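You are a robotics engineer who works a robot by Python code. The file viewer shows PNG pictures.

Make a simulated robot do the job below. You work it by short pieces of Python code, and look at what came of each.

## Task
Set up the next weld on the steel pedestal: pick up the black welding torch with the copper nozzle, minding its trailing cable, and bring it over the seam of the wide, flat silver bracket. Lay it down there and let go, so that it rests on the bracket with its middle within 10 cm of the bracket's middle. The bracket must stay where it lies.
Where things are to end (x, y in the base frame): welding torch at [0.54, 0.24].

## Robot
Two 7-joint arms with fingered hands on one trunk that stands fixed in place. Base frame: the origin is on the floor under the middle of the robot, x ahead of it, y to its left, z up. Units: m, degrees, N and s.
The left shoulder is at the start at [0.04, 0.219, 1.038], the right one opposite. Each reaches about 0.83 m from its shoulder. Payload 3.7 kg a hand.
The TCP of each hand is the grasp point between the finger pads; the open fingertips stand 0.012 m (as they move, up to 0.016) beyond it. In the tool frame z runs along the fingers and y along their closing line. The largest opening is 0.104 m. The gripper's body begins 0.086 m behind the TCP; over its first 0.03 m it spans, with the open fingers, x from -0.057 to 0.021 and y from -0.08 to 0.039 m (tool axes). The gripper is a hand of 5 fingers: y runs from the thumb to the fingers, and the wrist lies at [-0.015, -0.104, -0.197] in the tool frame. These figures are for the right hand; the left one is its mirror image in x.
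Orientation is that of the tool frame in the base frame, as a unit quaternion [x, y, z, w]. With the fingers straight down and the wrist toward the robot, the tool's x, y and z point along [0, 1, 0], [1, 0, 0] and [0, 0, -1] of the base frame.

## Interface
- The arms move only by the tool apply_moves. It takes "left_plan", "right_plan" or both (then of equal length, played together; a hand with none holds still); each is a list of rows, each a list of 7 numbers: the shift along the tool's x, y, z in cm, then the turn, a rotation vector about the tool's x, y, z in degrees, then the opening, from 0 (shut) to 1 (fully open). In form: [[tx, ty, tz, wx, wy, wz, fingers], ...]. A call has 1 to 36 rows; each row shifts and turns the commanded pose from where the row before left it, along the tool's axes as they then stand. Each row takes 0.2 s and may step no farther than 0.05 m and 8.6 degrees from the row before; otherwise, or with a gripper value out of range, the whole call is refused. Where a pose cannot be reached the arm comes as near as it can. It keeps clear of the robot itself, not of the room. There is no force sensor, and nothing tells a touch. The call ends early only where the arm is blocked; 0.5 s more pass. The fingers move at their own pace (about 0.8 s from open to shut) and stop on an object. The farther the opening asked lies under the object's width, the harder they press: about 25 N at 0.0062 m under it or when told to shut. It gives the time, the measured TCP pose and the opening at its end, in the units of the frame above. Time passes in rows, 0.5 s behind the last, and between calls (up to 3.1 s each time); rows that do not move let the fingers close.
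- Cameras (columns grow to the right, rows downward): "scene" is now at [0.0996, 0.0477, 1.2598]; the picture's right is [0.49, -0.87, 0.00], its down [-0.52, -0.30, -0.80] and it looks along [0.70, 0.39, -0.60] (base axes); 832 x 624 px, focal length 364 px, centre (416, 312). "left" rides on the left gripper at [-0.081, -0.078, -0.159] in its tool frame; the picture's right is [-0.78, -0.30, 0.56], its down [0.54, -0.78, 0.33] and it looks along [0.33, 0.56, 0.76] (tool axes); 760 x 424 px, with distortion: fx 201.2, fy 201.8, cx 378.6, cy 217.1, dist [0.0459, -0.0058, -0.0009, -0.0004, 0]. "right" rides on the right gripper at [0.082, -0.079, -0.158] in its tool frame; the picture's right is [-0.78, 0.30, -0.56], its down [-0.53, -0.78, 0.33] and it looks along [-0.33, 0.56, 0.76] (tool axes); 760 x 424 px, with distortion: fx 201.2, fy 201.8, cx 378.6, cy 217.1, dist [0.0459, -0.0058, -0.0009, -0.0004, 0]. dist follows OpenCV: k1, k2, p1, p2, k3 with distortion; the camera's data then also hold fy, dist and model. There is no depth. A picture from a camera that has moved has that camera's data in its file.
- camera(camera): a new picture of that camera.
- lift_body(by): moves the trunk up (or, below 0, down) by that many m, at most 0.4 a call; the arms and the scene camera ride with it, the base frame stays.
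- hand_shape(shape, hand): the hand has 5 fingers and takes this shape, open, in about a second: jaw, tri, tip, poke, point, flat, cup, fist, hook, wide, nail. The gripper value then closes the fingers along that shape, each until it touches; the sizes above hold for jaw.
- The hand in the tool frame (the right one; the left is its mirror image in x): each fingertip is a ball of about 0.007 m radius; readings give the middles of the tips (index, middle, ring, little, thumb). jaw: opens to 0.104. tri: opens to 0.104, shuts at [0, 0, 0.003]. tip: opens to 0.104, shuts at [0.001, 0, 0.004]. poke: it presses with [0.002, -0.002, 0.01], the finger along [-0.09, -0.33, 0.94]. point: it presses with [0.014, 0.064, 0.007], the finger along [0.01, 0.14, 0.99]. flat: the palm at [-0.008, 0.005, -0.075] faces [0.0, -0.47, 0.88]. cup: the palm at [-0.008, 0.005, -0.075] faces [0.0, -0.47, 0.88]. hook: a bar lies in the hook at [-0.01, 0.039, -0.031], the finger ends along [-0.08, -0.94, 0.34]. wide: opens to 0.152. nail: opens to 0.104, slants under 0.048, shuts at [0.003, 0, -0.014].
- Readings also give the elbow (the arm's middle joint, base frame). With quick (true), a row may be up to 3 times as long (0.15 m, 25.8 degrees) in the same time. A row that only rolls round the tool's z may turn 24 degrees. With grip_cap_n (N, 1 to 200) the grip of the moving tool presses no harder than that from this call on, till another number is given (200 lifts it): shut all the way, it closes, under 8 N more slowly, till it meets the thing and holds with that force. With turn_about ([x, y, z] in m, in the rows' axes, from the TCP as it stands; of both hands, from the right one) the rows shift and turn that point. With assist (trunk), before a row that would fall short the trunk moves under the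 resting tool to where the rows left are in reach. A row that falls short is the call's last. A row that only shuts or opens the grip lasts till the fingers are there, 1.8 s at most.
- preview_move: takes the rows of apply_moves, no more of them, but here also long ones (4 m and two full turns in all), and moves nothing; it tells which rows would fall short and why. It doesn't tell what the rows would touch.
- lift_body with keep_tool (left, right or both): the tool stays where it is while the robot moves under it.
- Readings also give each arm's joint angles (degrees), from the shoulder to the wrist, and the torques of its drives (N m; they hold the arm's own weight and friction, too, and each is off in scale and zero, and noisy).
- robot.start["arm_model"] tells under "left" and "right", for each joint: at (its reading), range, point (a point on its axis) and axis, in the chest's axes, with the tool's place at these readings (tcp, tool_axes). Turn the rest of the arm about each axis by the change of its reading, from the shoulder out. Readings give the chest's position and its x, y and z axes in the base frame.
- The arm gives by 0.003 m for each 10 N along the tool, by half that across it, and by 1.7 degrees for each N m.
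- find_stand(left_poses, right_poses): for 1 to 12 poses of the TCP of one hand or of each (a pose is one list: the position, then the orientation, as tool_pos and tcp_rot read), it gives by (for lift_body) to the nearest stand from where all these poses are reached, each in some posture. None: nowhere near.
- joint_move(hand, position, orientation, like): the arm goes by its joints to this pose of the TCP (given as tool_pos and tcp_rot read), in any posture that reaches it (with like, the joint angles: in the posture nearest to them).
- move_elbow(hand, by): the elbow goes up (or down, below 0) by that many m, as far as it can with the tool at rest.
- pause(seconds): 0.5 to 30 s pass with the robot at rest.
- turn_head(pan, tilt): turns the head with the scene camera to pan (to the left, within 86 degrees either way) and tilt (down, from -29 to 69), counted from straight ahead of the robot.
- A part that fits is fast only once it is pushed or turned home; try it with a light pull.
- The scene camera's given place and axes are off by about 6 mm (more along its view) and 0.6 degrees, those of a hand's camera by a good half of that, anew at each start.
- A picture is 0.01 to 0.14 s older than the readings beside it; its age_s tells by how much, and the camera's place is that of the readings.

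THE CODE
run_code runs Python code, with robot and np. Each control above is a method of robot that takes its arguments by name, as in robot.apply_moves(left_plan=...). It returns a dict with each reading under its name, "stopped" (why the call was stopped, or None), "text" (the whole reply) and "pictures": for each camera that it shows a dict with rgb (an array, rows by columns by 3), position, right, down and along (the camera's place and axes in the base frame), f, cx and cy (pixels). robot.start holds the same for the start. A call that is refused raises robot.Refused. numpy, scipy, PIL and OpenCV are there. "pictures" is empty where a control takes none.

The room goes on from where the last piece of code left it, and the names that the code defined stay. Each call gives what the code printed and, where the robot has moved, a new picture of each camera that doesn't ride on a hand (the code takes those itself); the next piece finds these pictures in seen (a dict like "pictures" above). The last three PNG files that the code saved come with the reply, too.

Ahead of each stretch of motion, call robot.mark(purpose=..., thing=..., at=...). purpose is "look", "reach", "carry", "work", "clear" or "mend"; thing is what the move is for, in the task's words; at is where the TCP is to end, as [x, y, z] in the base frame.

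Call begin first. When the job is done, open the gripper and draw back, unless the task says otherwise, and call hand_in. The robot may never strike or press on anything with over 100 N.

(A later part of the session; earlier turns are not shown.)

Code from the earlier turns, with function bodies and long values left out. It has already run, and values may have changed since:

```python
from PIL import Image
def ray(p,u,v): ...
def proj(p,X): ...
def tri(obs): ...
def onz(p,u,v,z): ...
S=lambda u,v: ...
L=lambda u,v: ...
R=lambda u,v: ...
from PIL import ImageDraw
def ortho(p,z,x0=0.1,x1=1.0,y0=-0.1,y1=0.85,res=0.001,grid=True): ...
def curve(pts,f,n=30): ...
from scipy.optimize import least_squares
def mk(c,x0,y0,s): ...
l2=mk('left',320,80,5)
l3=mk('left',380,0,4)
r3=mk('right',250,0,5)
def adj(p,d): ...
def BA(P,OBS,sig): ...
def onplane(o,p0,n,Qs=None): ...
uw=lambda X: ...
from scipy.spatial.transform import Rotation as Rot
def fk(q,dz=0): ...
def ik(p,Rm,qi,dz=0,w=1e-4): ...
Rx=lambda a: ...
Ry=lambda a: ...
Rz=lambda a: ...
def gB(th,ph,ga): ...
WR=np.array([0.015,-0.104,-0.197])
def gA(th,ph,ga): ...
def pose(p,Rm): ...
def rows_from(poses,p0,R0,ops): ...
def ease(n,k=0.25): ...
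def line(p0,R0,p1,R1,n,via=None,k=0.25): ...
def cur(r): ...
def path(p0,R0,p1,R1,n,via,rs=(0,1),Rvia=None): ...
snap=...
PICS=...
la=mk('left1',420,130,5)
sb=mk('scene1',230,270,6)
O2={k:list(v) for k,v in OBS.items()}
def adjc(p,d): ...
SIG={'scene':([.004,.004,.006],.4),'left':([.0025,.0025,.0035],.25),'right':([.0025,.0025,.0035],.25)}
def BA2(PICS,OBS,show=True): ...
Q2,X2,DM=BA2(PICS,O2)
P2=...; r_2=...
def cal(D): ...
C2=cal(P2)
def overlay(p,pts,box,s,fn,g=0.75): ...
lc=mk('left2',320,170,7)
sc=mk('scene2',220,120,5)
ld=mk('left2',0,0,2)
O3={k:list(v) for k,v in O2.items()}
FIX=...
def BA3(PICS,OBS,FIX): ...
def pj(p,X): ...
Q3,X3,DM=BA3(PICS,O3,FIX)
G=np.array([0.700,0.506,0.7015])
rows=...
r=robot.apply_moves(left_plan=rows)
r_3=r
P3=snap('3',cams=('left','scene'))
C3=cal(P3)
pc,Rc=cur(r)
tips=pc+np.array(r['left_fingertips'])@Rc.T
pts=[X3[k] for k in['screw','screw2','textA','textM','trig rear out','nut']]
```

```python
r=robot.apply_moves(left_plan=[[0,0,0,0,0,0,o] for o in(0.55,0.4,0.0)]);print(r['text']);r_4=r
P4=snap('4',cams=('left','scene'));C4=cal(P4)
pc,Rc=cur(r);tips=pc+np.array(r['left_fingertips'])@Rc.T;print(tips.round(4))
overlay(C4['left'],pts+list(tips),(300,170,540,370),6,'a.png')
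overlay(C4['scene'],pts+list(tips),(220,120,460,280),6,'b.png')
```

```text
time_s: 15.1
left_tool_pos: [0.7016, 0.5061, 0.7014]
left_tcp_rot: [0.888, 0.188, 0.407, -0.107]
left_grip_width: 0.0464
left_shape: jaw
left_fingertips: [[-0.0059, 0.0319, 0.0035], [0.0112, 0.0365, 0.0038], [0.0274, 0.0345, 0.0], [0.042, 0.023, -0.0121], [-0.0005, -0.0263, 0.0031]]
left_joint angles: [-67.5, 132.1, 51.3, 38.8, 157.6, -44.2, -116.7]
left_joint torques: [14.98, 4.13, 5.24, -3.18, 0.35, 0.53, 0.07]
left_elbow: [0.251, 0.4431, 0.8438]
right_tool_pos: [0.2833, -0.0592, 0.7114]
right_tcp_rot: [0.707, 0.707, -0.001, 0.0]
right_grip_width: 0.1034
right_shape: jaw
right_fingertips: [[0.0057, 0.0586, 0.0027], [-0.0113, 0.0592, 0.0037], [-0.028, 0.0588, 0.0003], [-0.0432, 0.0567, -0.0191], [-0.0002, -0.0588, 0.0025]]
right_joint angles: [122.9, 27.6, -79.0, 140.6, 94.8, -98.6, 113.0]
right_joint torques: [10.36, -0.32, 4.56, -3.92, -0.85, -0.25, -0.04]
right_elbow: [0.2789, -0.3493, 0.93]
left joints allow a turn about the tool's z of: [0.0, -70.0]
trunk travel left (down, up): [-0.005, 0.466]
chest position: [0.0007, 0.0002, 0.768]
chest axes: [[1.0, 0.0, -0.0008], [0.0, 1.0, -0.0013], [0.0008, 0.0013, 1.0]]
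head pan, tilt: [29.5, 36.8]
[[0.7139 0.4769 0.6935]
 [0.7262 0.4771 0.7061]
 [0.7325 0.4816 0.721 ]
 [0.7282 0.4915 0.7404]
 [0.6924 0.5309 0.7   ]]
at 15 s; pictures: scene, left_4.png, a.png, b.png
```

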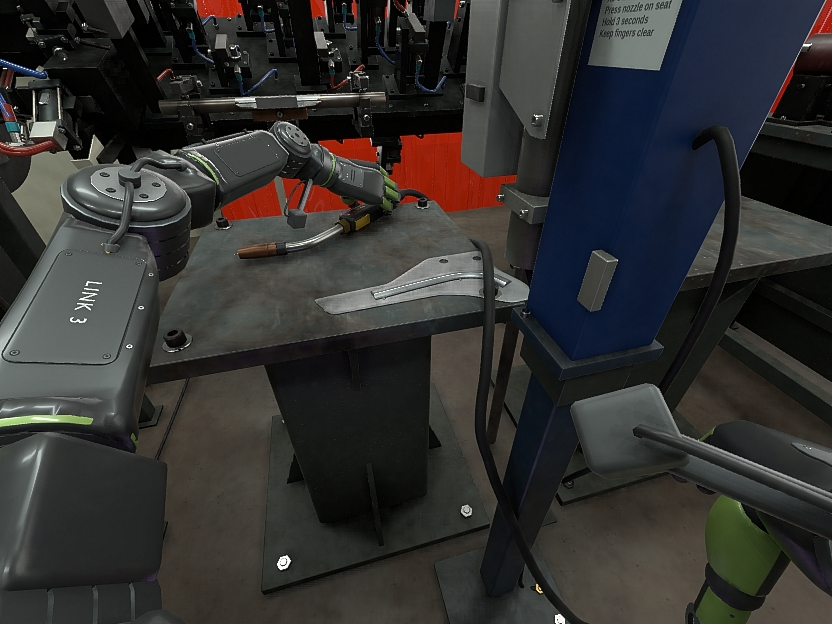

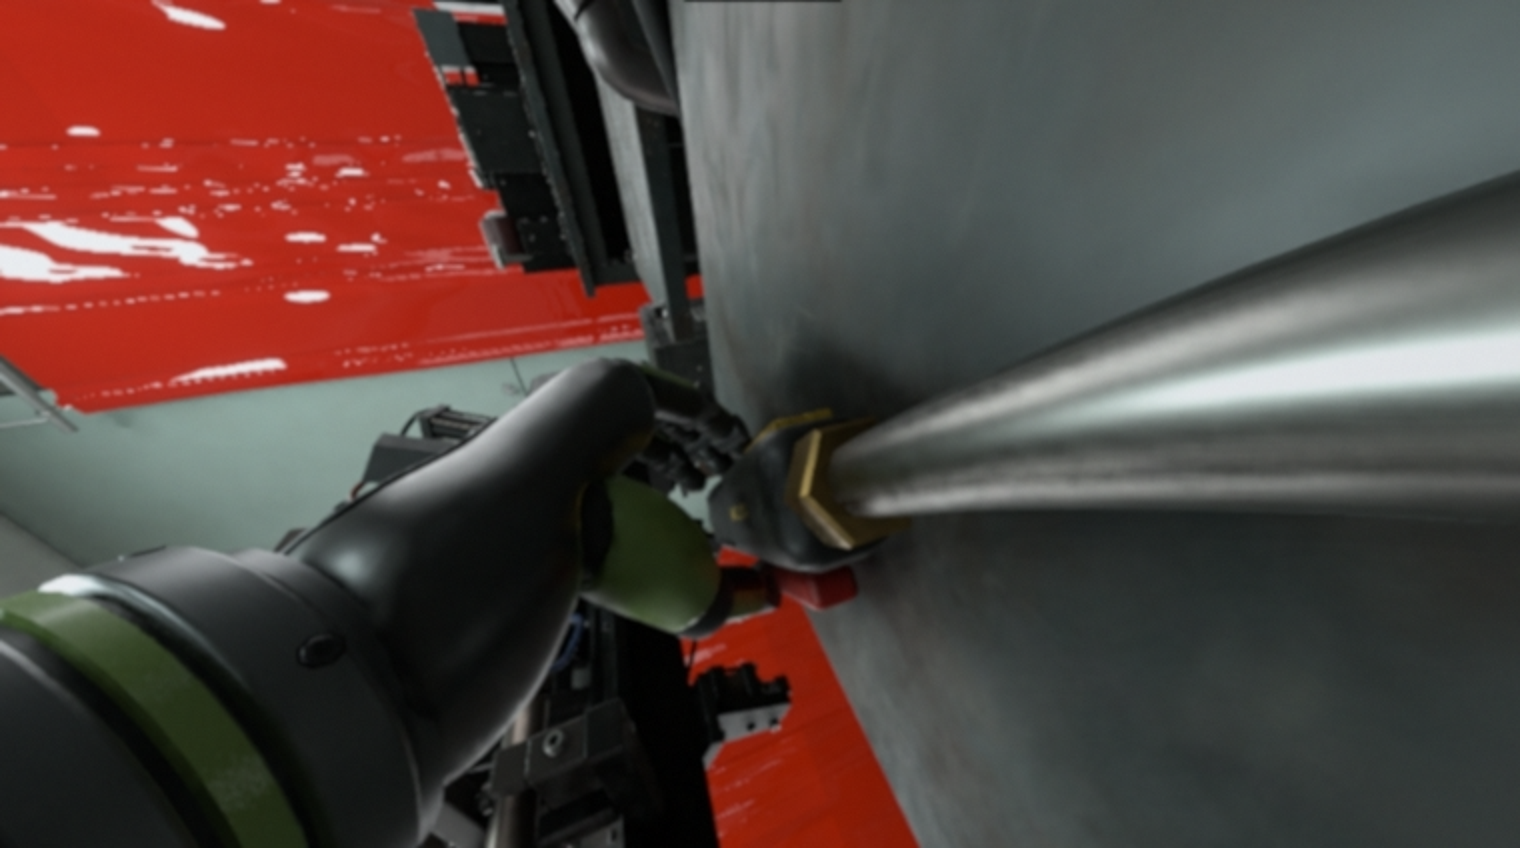

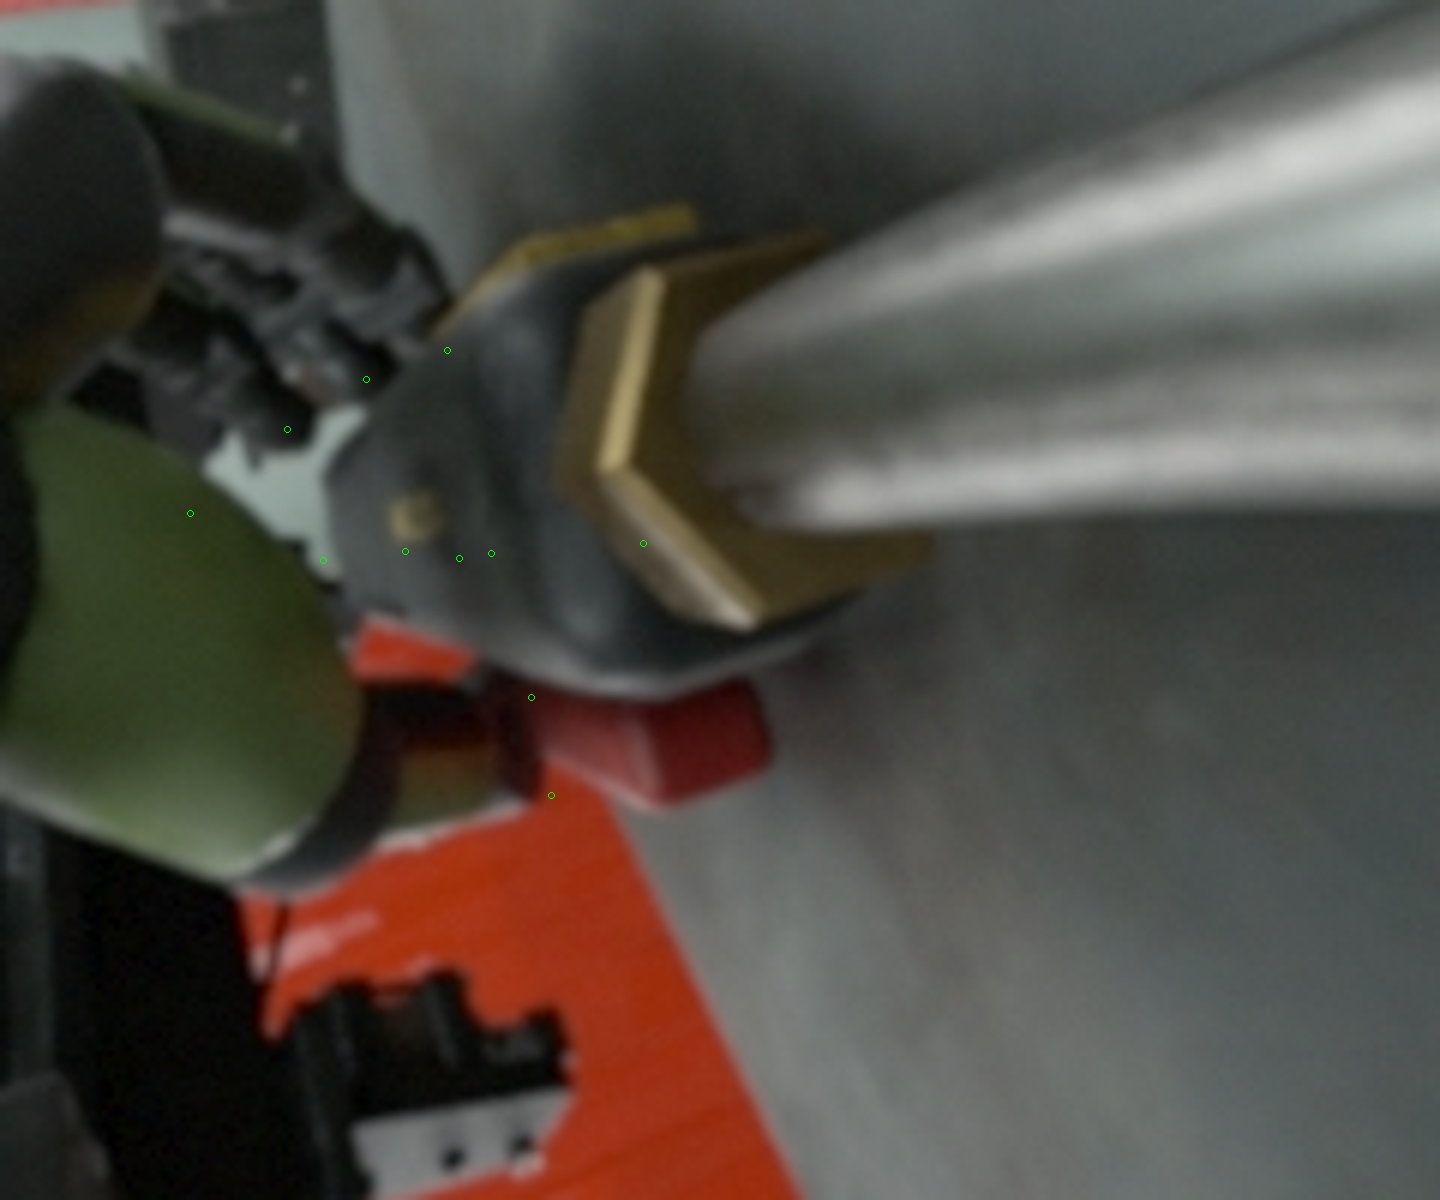

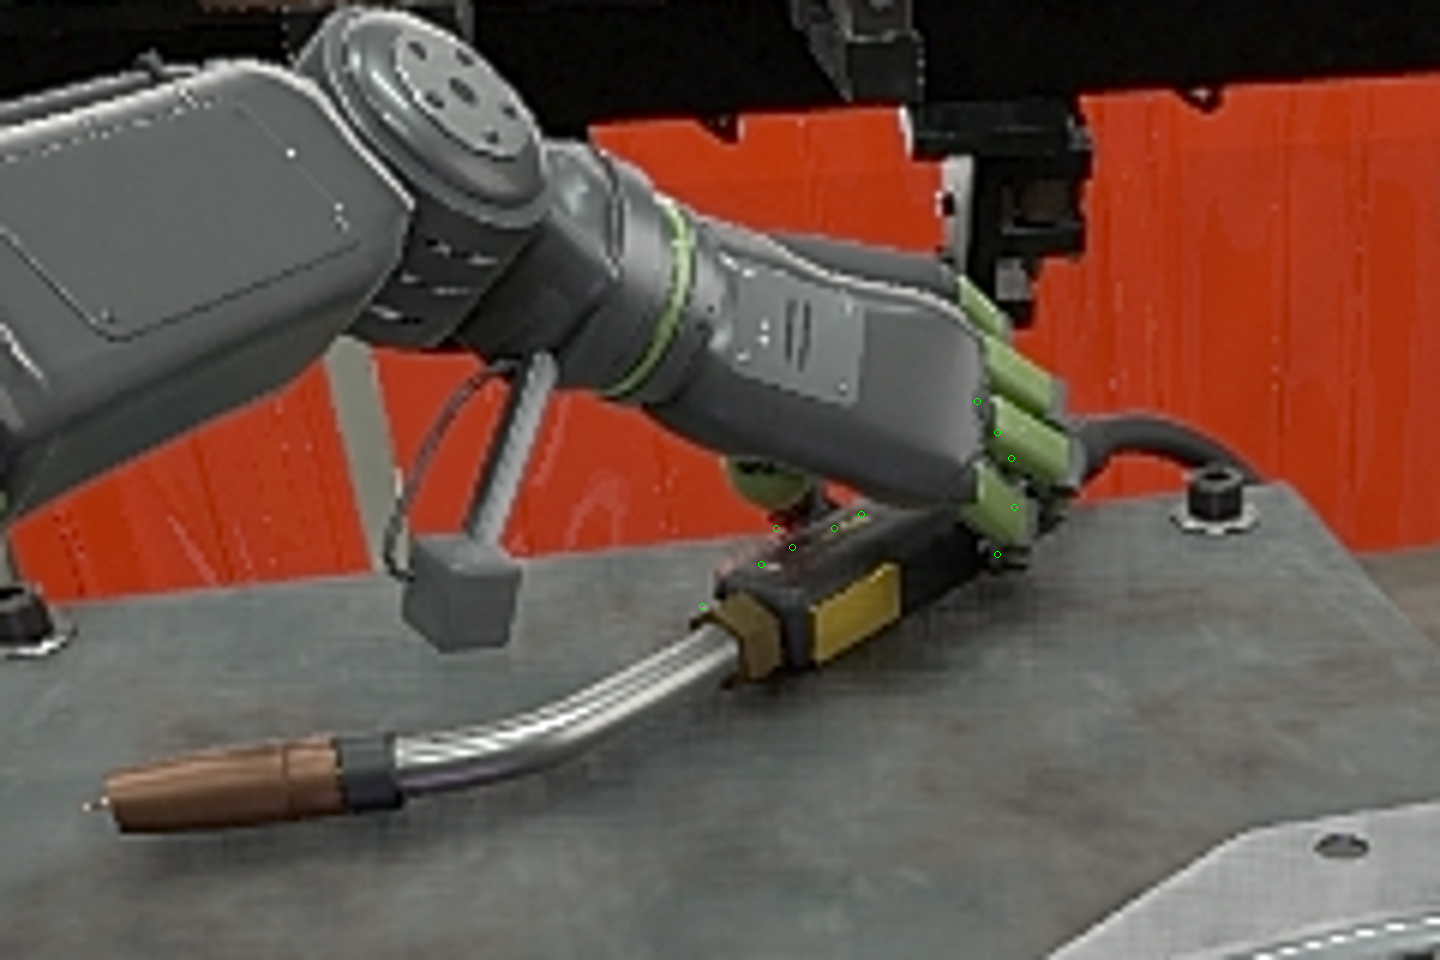

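```python
pc,Rc=cur(r_4)
robot.mark(purpose='carry',thing='welding torch',at=[0.62,0.27,0.708])
p5=pc+[-0.006,-0.008,0.045]
rows=rows_from(line(pc,Rc,p5,Rc,7,via=pc+[-0.002,0,0.025],k=0.4),pc,Rc,[0]*7)
print(robot.preview_move(left_plan=rows)['text'][:200])
r=robot.apply_moves(left_plan=rows);print(r['text']);r_5=r
P5=snap('5',cams=('left','scene'));C5=cal(P5)
pc,Rc=cur(r);tips=pc+np.array(r['left_fingertips'])@Rc.T;print(tips.round(4))
overlay(C5['scene'],list(tips),(220,100,560,330),5,'b.png')
```

```text
every row is in reach
left fingertips at the last pose, as now bent (base frame): [[0.707, 0.469, 0.736], [0.719, 0.47, 0.749], [0.725, 0.474, 0.764], [0.721, 0.484, 0.784], [0.685, 0.524, 0.744]]
time_s: 16.8
left_tool_pos: [0.6953, 0.4973, 0.7451]
left_tcp_rot: [0.887, 0.187, 0.409, -0.107]
left_grip_width: 0.0391
left_shape: jaw
left_fingertips: [[-0.0058, 0.03, 0.0044], [0.0108, 0.0327, 0.0046], [0.0274, 0.0314, 0.0002], [0.0422, 0.0275, -0.0123], [-0.0035, -0.0217, 0.0014]]
left_joint angles: [-62.3, 131.8, 53.5, 40.5, 150.1, -47.2, -110.3]
left_joint torques: [19.14, 7.02, 7.84, -3.74, 0.62, 1.27, 0.11]
left_elbow: [0.243, 0.4441, 0.8598]
right_tool_pos: [0.2847, -0.0581, 0.7118]
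right_tcp_rot: [0.707, 0.707, -0.001, 0.0]
right_grip_width: 0.1034
right_shape: jaw
right_fingertips: [[0.0057, 0.0586, 0.0027], [-0.0113, 0.0592, 0.0037], [-0.028, 0.0588, 0.0003], [-0.0432, 0.0567, -0.0191], [-0.0002, -0.0588, 0.0025]]
right_joint angles: [123.1, 27.6, -78.7, 140.3, 95.1, -98.7, 112.7]
right_joint torques: [10.13, 0.0, 4.51, -3.77, -0.86, -0.22, 0.02]
right_elbow: [0.2796, -0.3495, 0.929]
left joints allow a turn about the tool's z of: [10.0, -60.0]
trunk travel left (down, up): [-0.005, 0.466]
chest position: [0.0013, 0.0012, 0.7661]
chest axes: [[1.0, 0.0, -0.0016], [0.0, 1.0, -0.0019], [0.0016, 0.0019, 1.0]]
head pan, tilt: [29.5, 36.8]
[[0.7074 0.4702 0.7367]
 [0.7186 0.4718 0.7492]
 [0.7249 0.4756 0.7648]
 [0.7235 0.4784 0.7843]
 [0.6851 0.5166 0.7423]]
at 17 s; pictures: scene, left_5.png, b.png
```

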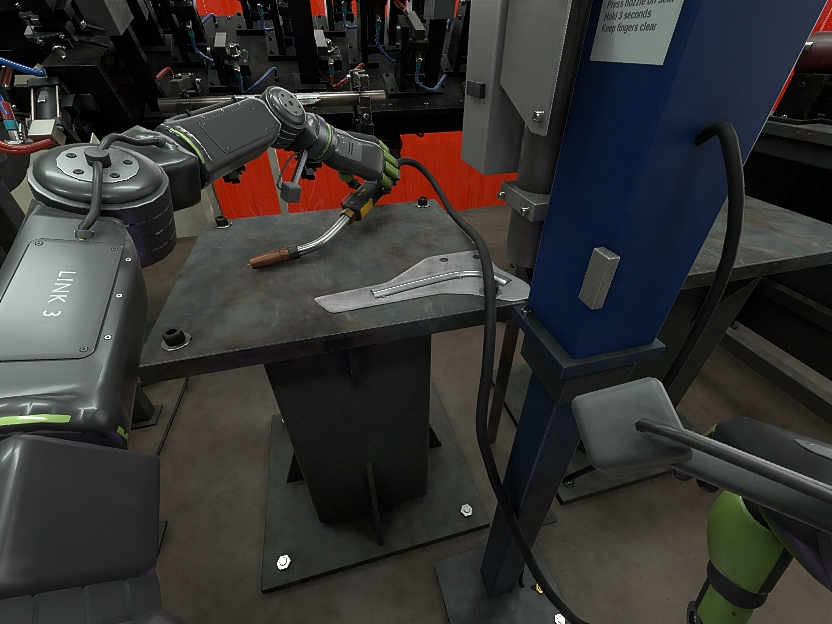

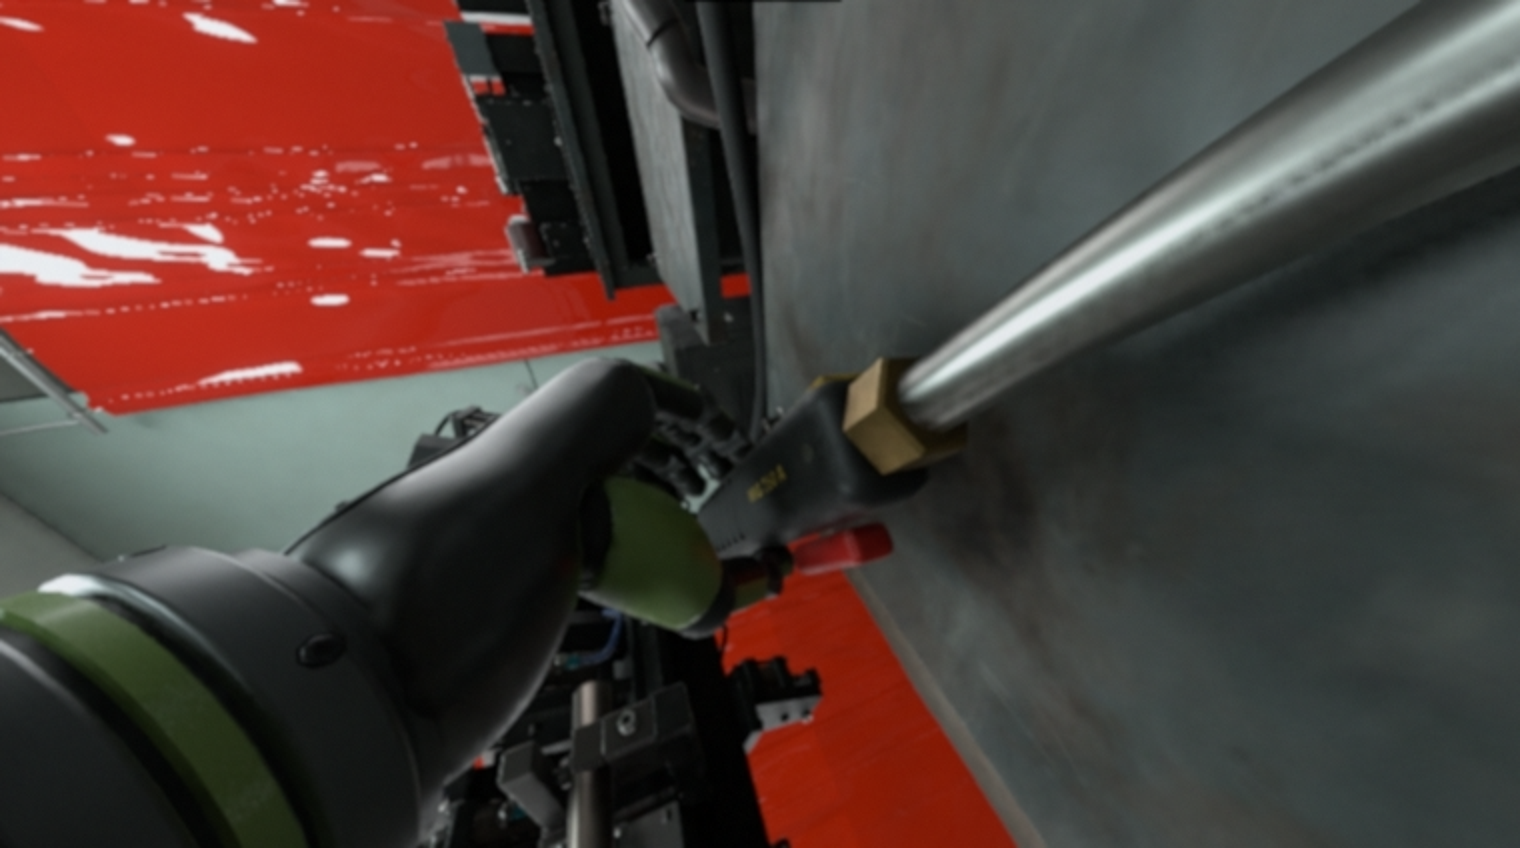

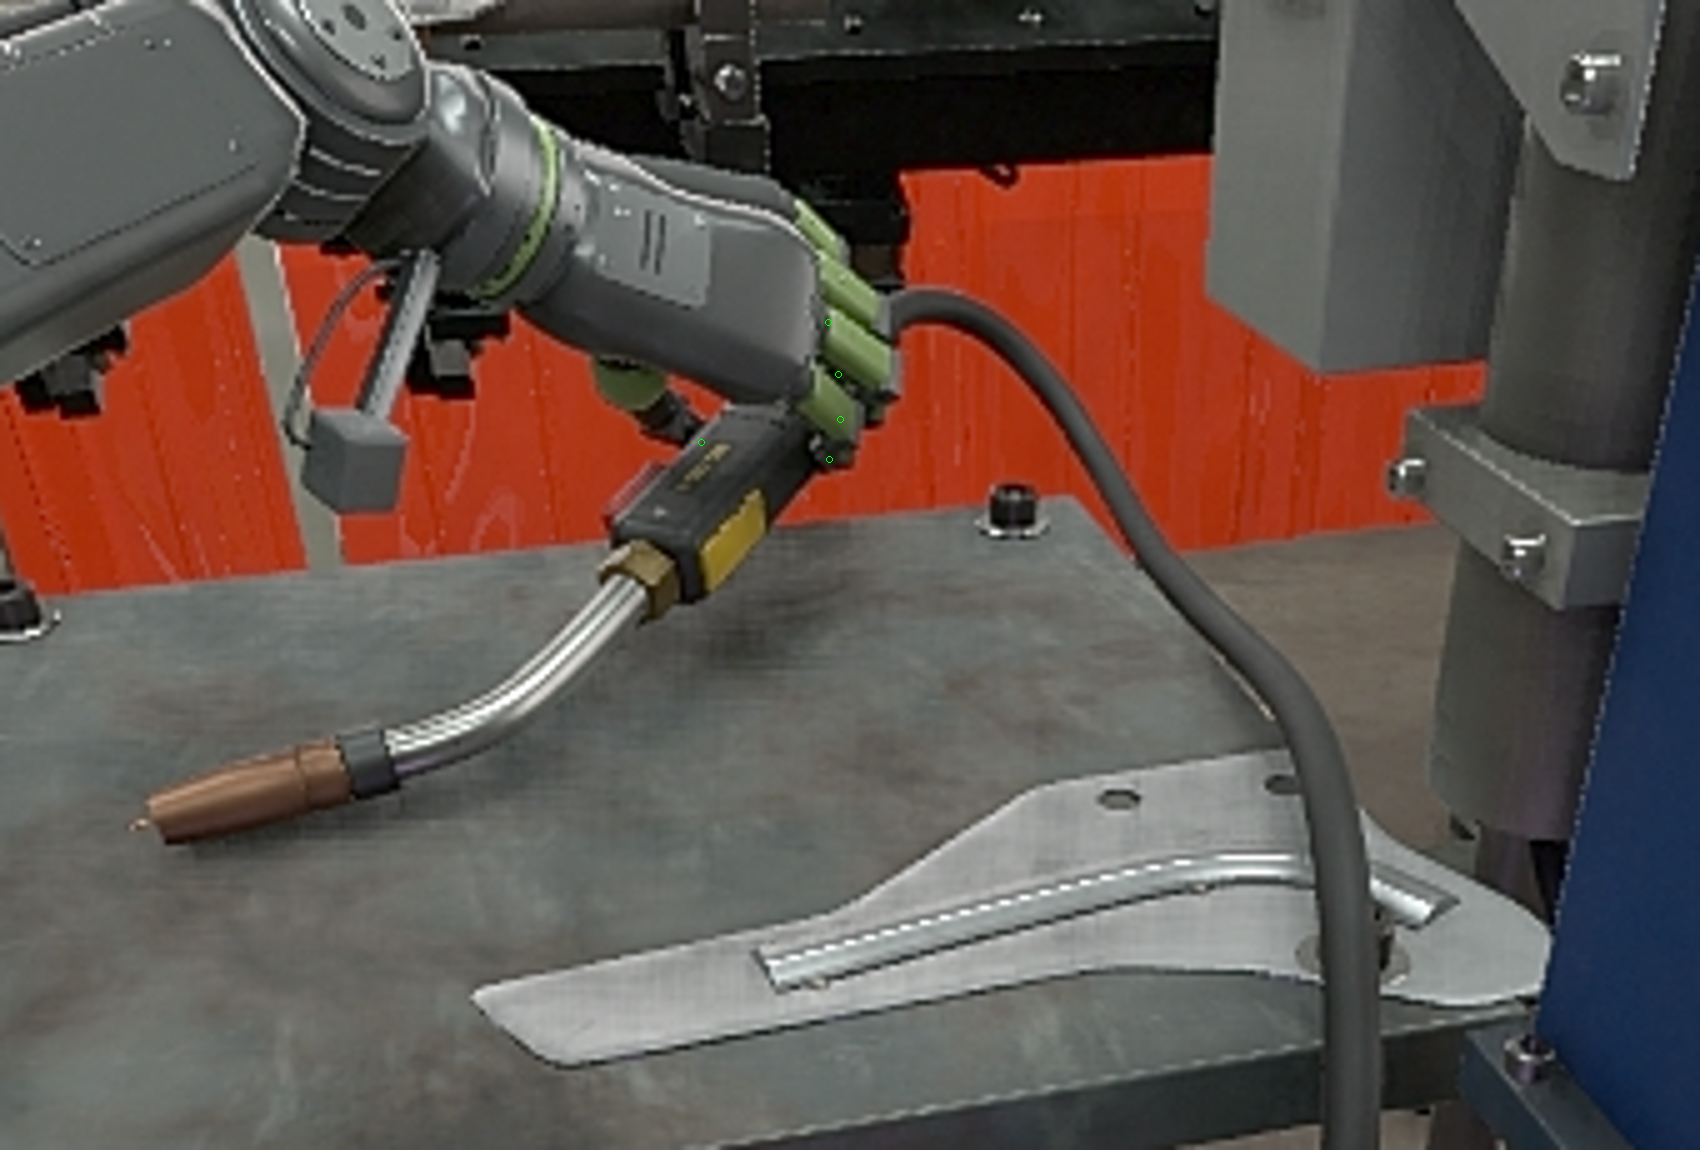

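```python
T=lambda *o:tri([(Q3[c],u,v) for c,u,v in o])
print('tip',T(sb(267,584),sc(84,662),l2(192,835)))
print('noz base',T(sb(443,552),sc(271,640),l2(232,722)))
print('yel front top',T(sb(811,364),sc(664,502),la(722,258),lc(888,315)))
print('yel rear top',T(sb(880,307),sc(736,467),la(520,343),lc(716,409)))
print('tail end',T(sb(1055,118),sc(915,362)))
MOD={'tip':T(sb(267,584),sc(84,662),l2(192,835))[0],'nozbase':T(sb(443,552),sc(271,640),l2(232,722))[0],
     'yf':T(sb(811,364),sc(664,502),la(722,258),lc(888,315))[0],'yr':T(sb(880,307),sc(736,467),la(520,343),lc(716,409))[0]}
for k in['screw','textA','textM','nut','trig rear out']: MOD[k]=X3[k]
overlay(C5['left'],[],(320,150,540,330),7,'a.png',g=0.65)
overlay(C5['scene'],[],(235,150,415,285),9,'b.png')
```

```text
tip (array([0.4302, 0.587 , 0.6995]), [0.0015, 0.0007, 0.0013])
noz base (array([0.474 , 0.5469, 0.698 ]), [0.0007, 0.0004, 0.0006])
yel front top (array([0.6162, 0.487 , 0.7081]), [0.0008, 0.0003, 0.0008, 0.0004])
yel rear top (array([0.6611, 0.4861, 0.7068]), [0.0007, 0.0003, 0.0004, 0.0004])
tail end (array([0.8274, 0.5049, 0.6971]), [0.0001, 0.0001])
at 17 s; pictures: a.png, b.png
```

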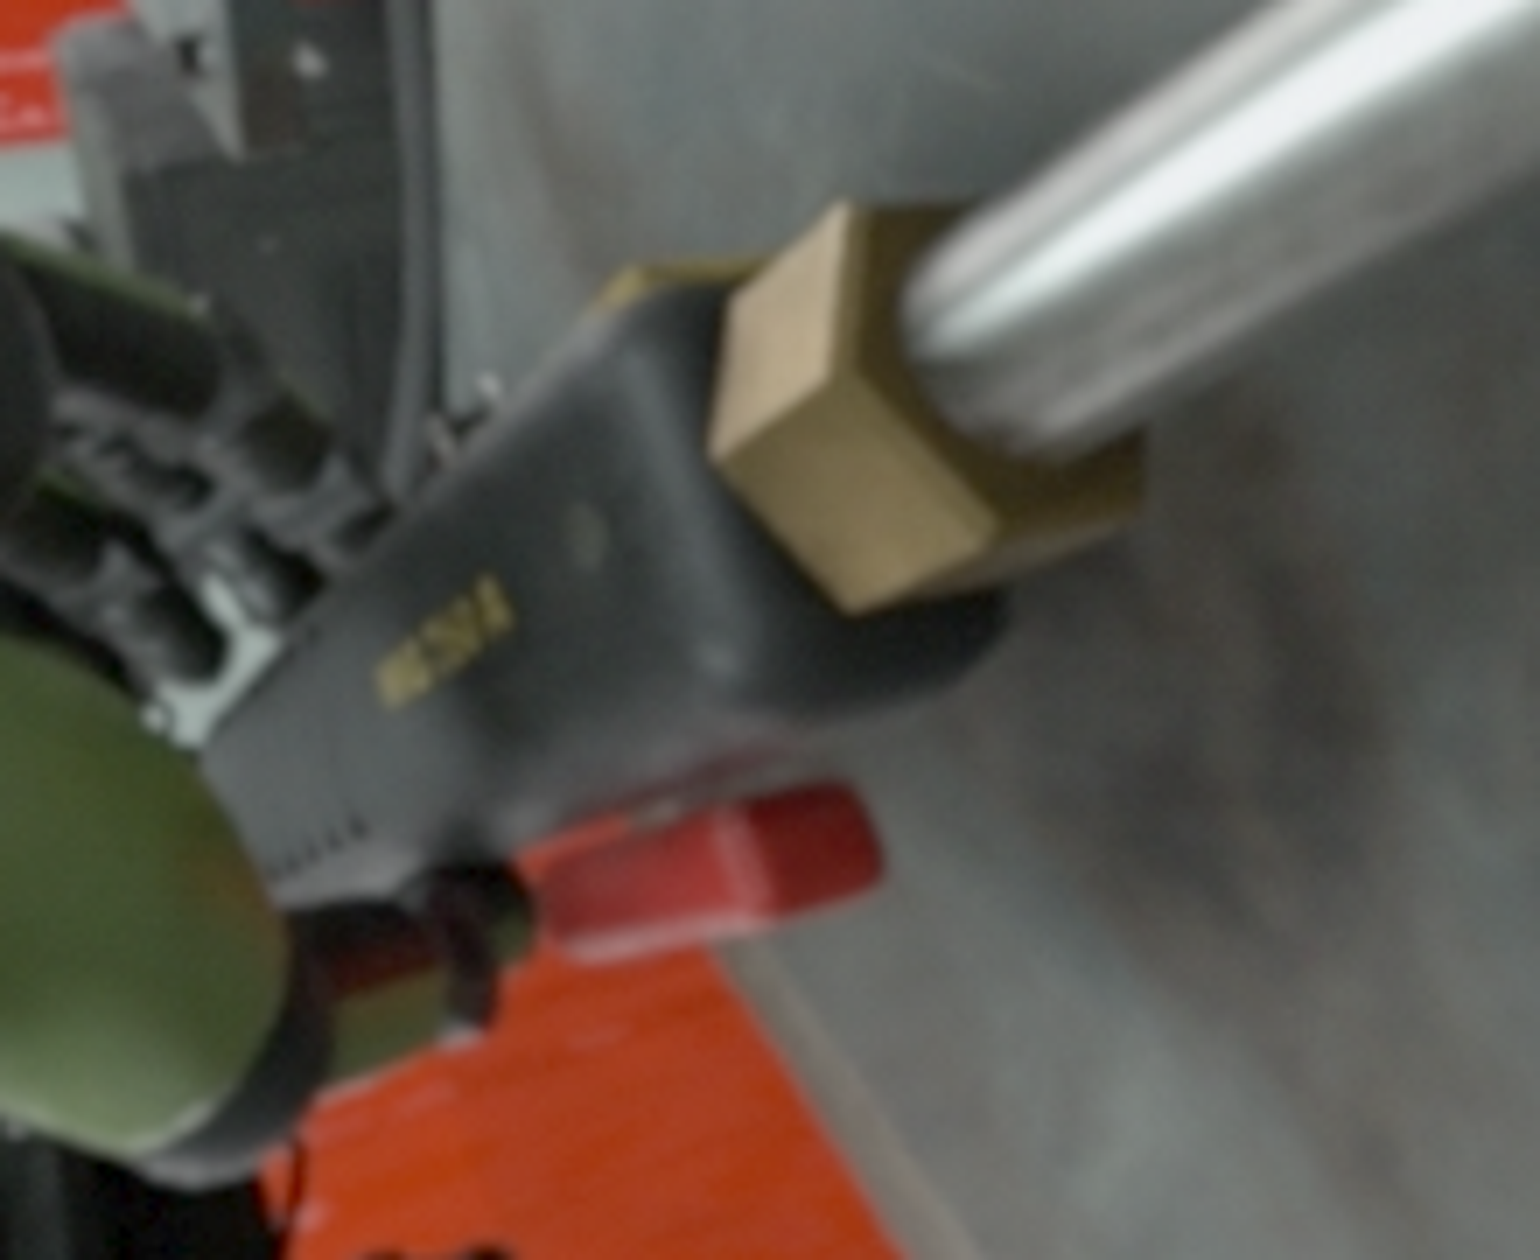

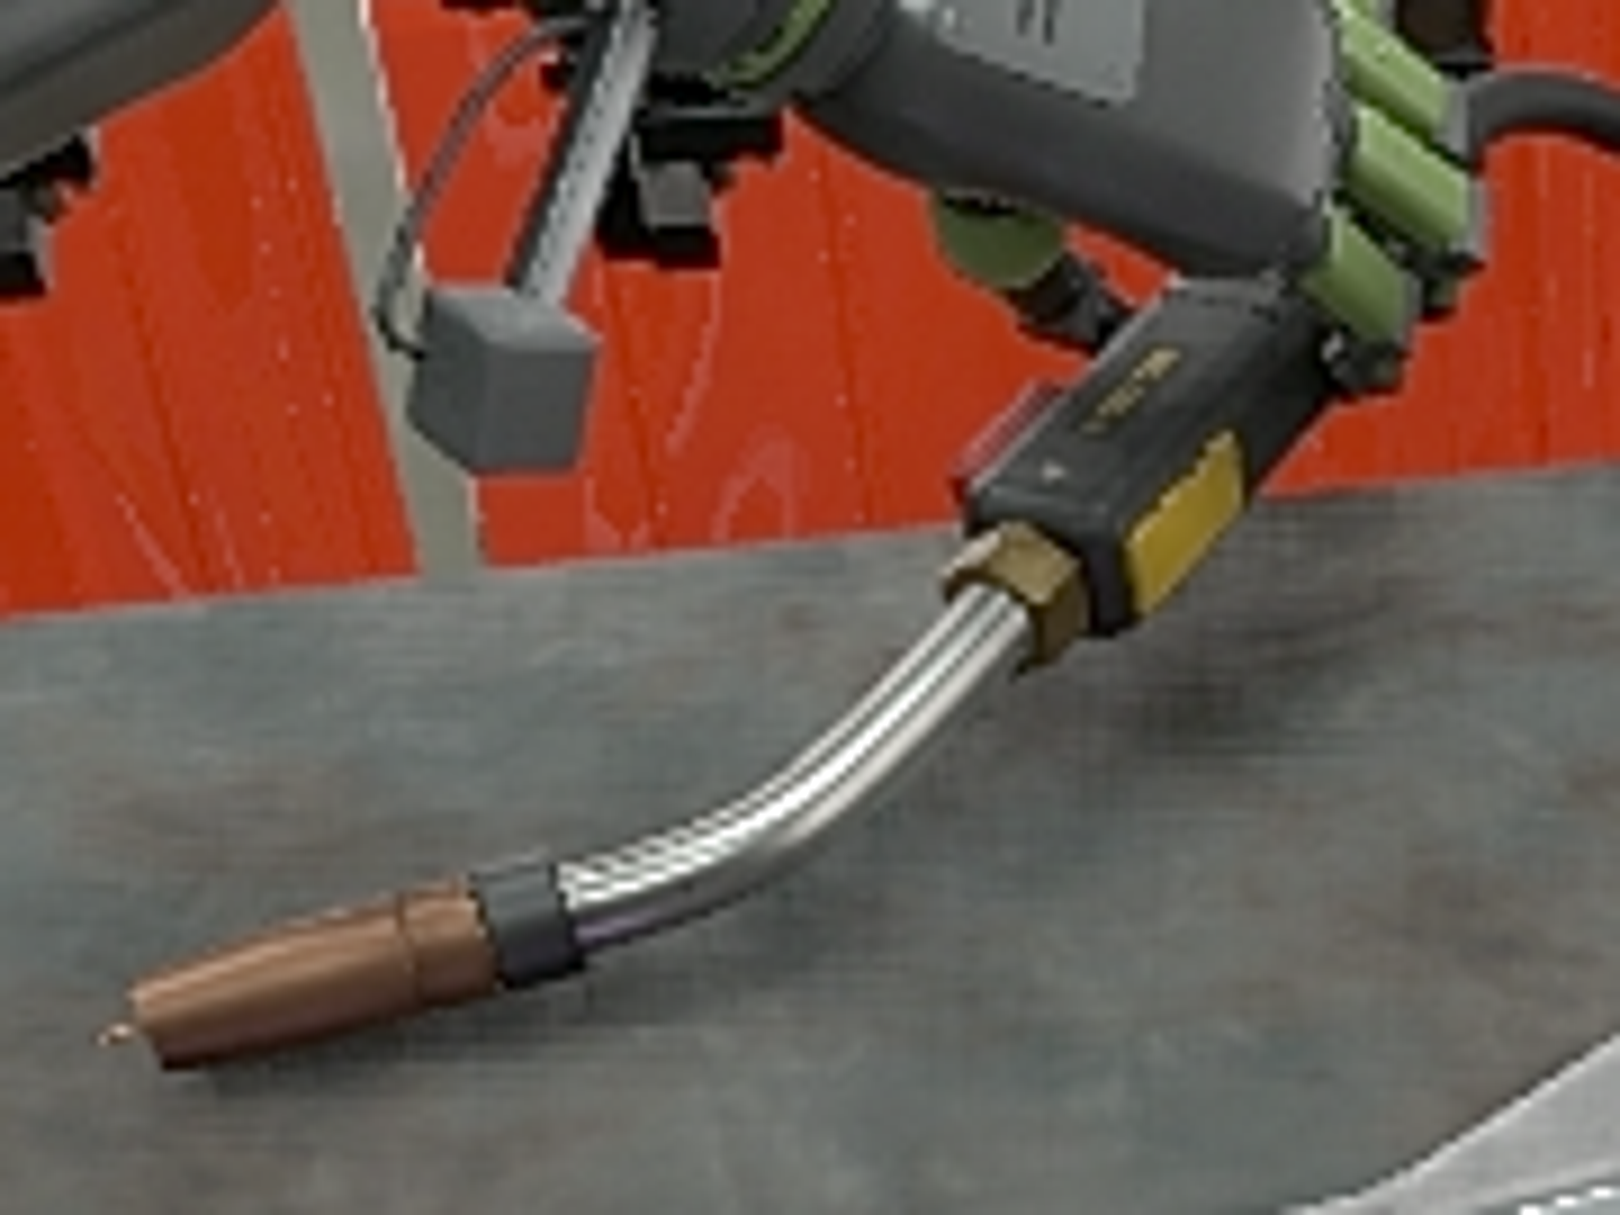

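```python
MOD['tail']=np.array([0.827,0.505,0.698]);MOD['screw2']=X3['screw2']
G0=np.array([0.70,0.506,0.698])
def fit(C,obs,x0=None):
    def f(x,X): return Rot.from_euler('ZYX',x[3:],degrees=True).apply(X-G0)+x[:3]
    def res(x): return np.concatenate([pj(C[c],f(x,MOD[k]))-[u,v] for k,(c,u,v) in obs])
    s=least_squares(res,np.r_[G0,0,0,0] if x0 is None else x0,loss='soft_l1',x_scale=[.01]*3+[3]*3)
    x=s.x;print('grasp pt',x[:3].round(4),'yaw,pitch,roll',x[3:].round(1),'res',np.linalg.norm(s.fun.reshape(-1,2),axis=1).round(1))
    for k,X in[('tip',MOD['tip']),('nozbase',MOD['nozbase']),('handle front',np.array([0.612,0.506,0.698])),('tail',MOD['tail']),('bbox mid',np.array([0.625,0.54,0.698]))]: print('  ',k,f(x,X).round(4))
    return x,(lambda X:f(x,np.array(X)))
a=mk('left',320,150,7);b=mk('scene',235,150,9)
x5,F5=fit(C5,[('screw',a(587,538)),('textA',a(502,596)),('textM',a(385,686)),('nut',a(845,372)),('yf',a(630,278)),('trig rear out',a(572,960)),
  ('tip',b(142,1027)),('nozbase',b(483,930)),('screw',b(1052,470)),('yf',b(1128,540)),('yr',b(1228,432)),('textM',b(1165,352))])
print(tips.round(4))
Ri=Rot.from_euler('ZYX',x5[3:],degrees=True).inv()
print('tips in torch frame',(Ri.apply(tips-x5[:3])+G0).round(4))
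for nm,rr in[('open',r_3),('closed',r_4),('lifted',r_5)]:
    q=np.array(rr['left_joint angles']);print(nm,rr['left_joint torques'])
# vertical-force and moment Jacobian
q=np.array(r_5['left_joint angles']);a0,b0,_=fk(q,-0.27);J=[]
for i in range(7):
    d=q.copy();d[i]+=0.01;a1,b1,_=fk(d,-0.27);J.append(np.r_[(a1-a0),Rot.from_matrix(b1@b0.T).as_rotvec()]/np.radians(0.01))
J=np.array(J);print(J.round(3))
dt=np.array(r_5['left_joint torques'])-0.5*(np.array(r_3['left_joint torques'])+np.array(r_4['left_joint torques']));print(dt)
```

```text
grasp pt [0.6925 0.4947 0.7392] yaw,pitch,roll [  8.  -10.4   1.6] res [0.9 1.6 0.5 0.9 1.3 0.6 0.5 0.4 0.3 0.9 0.3 0.8]
   tip [0.4179 0.5381 0.6942]
   nozbase [0.4665 0.5045 0.6995]
   handle front [0.6068 0.4828 0.7234]
   tail [0.8164 0.511  0.7621]
   bbox mid [0.6146 0.5182 0.7266]
[[0.7074 0.4702 0.7367]
 [0.7186 0.4718 0.7492]
 [0.7249 0.4756 0.7648]
 [0.7235 0.4784 0.7843]
 [0.6851 0.5166 0.7423]]
tips in torch frame [[0.7107 0.4795 0.6942]
 [0.7241 0.4799 0.7044]
 [0.7335 0.4831 0.7184]
 [0.7361 0.4866 0.7377]
 [0.6963 0.5288 0.7012]]
open [15.72, 6.09, 5.84, -2.78, 0.47, 0.45, 0.1]
closed [14.98, 4.13, 5.24, -3.18, 0.35, 0.53, 0.07]
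lifted [19.14, 7.02, 7.84, -3.74, 0.62, 1.27, 0.11]
[[ 0.019  0.     0.654  0.    -1.     0.   ]
 [ 0.245 -0.57   0.129  0.465  0.    -0.885]
 [ 0.1   -0.214  0.324 -0.59  -0.746 -0.31 ]
 [ 0.002 -0.416 -0.18  -0.019  0.396 -0.918]
 [ 0.029 -0.151  0.067 -0.973 -0.219 -0.074]
 [ 0.13   0.121  0.13   0.132 -0.788  0.601]
 [-0.022 -0.023 -0.022 -0.801  0.273  0.533]]
[ 3.79   1.91   2.3   -0.76   0.21   0.78   0.025]
at 17 s; pictures: none, as the robot has not moved
```

```python
pc,Rc=cur(r_5)
ax=Rz(8)@np.array([0,1.,0])
R6=Rz(-3)@Rot.from_rotvec(ax*np.radians(8)).as_matrix()@Rc
p6=np.array([0.668,0.435,0.777])
ps=line(pc,Rc,p6,R6,10,via=[0.683,0.478,0.775],k=0.35)
print([round(float(np.linalg.norm(p+Rm@WR-[0.041,0.22,0.768])),3) for p,Rm in ps])
rows=rows_from(ps,pc,Rc,[0]*10)
t=robot.preview_move(left_plan=rows)['text'];print(t[:200])
if 'every row' in t:
    r=robot.apply_moves(left_plan=rows);print(r['text']);r_6=r
    P6=snap('6',cams=('left','scene'));C6=cal(P6)
    pc,Rc=cur(r);tips=pc+np.array(r['left_fingertips'])@Rc.T;print(tips.round(4))
    overlay(C6['left'],[],(320,150,540,330),7,'a.png',g=0.65)
    overlay(C6['scene'],[],(235,130,445,310),8,'b.png')
```

```text
[0.586, 0.586, 0.586, 0.584, 0.583, 0.58, 0.577, 0.574, 0.572, 0.571]
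every row is in reach
left fingertips at the last pose, as now bent (base frame): [[0.676, 0.409, 0.768], [0.69, 0.409, 0.779], [0.699, 0.413, 0.793], [0.7, 0.416, 0.812], [0.658, 0.457, 0.775]]
time_s: 19.1
left_tool_pos: [0.6678, 0.4374, 0.7767]
left_tcp_rot: [0.919, 0.161, 0.346, -0.103]
left_grip_width: 0.037
left_shape: jaw
left_fingertips: [[-0.007, 0.0271, 0.0036], [0.011, 0.0329, 0.0044], [0.0274, 0.0314, 0.0002], [0.0416, 0.0244, -0.012], [0.001, -0.0226, 0.0018]]
left_joint angles: [-52.5, 134.2, 48.2, 49.0, 144.6, -53.7, -96.7]
left_joint torques: [18.84, 9.38, 8.41, -3.84, 0.53, 1.04, 0.05]
left_elbow: [0.2336, 0.4378, 0.8987]
right_tool_pos: [0.2847, -0.058, 0.7116]
right_tcp_rot: [0.707, 0.707, -0.001, 0.0]
right_grip_width: 0.1034
right_shape: jaw
right_fingertips: [[0.0057, 0.0586, 0.0027], [-0.0113, 0.0592, 0.0037], [-0.028, 0.0588, 0.0003], [-0.0432, 0.0567, -0.0191], [-0.0002, -0.0588, 0.0025]]
right_joint angles: [123.1, 27.6, -78.7, 140.3, 95.1, -98.7, 112.7]
right_joint torques: [10.34, -0.66, 4.51, -4.04, -0.86, -0.27, -0.02]
right_elbow: [0.2796, -0.3495, 0.929]
left joints allow a turn about the tool's z of: [20.0, -60.0]
trunk travel left (down, up): [-0.005, 0.466]
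chest position: [0.0013, 0.0012, 0.7661]
chest axes: [[1.0, 0.0, -0.0016], [0.0, 1.0, -0.0018], [0.0016, 0.0018, 1.0]]
head pan, tilt: [29.5, 36.8]
[[0.6749 0.4118 0.7672]
 [0.6903 0.4107 0.7782]
 [0.6989 0.4145 0.7924]
 [0.699  0.4205 0.8115]
 [0.6613 0.4591 0.7778]]
at 19 s; pictures: scene, left_6.png, a.png, b.png
```

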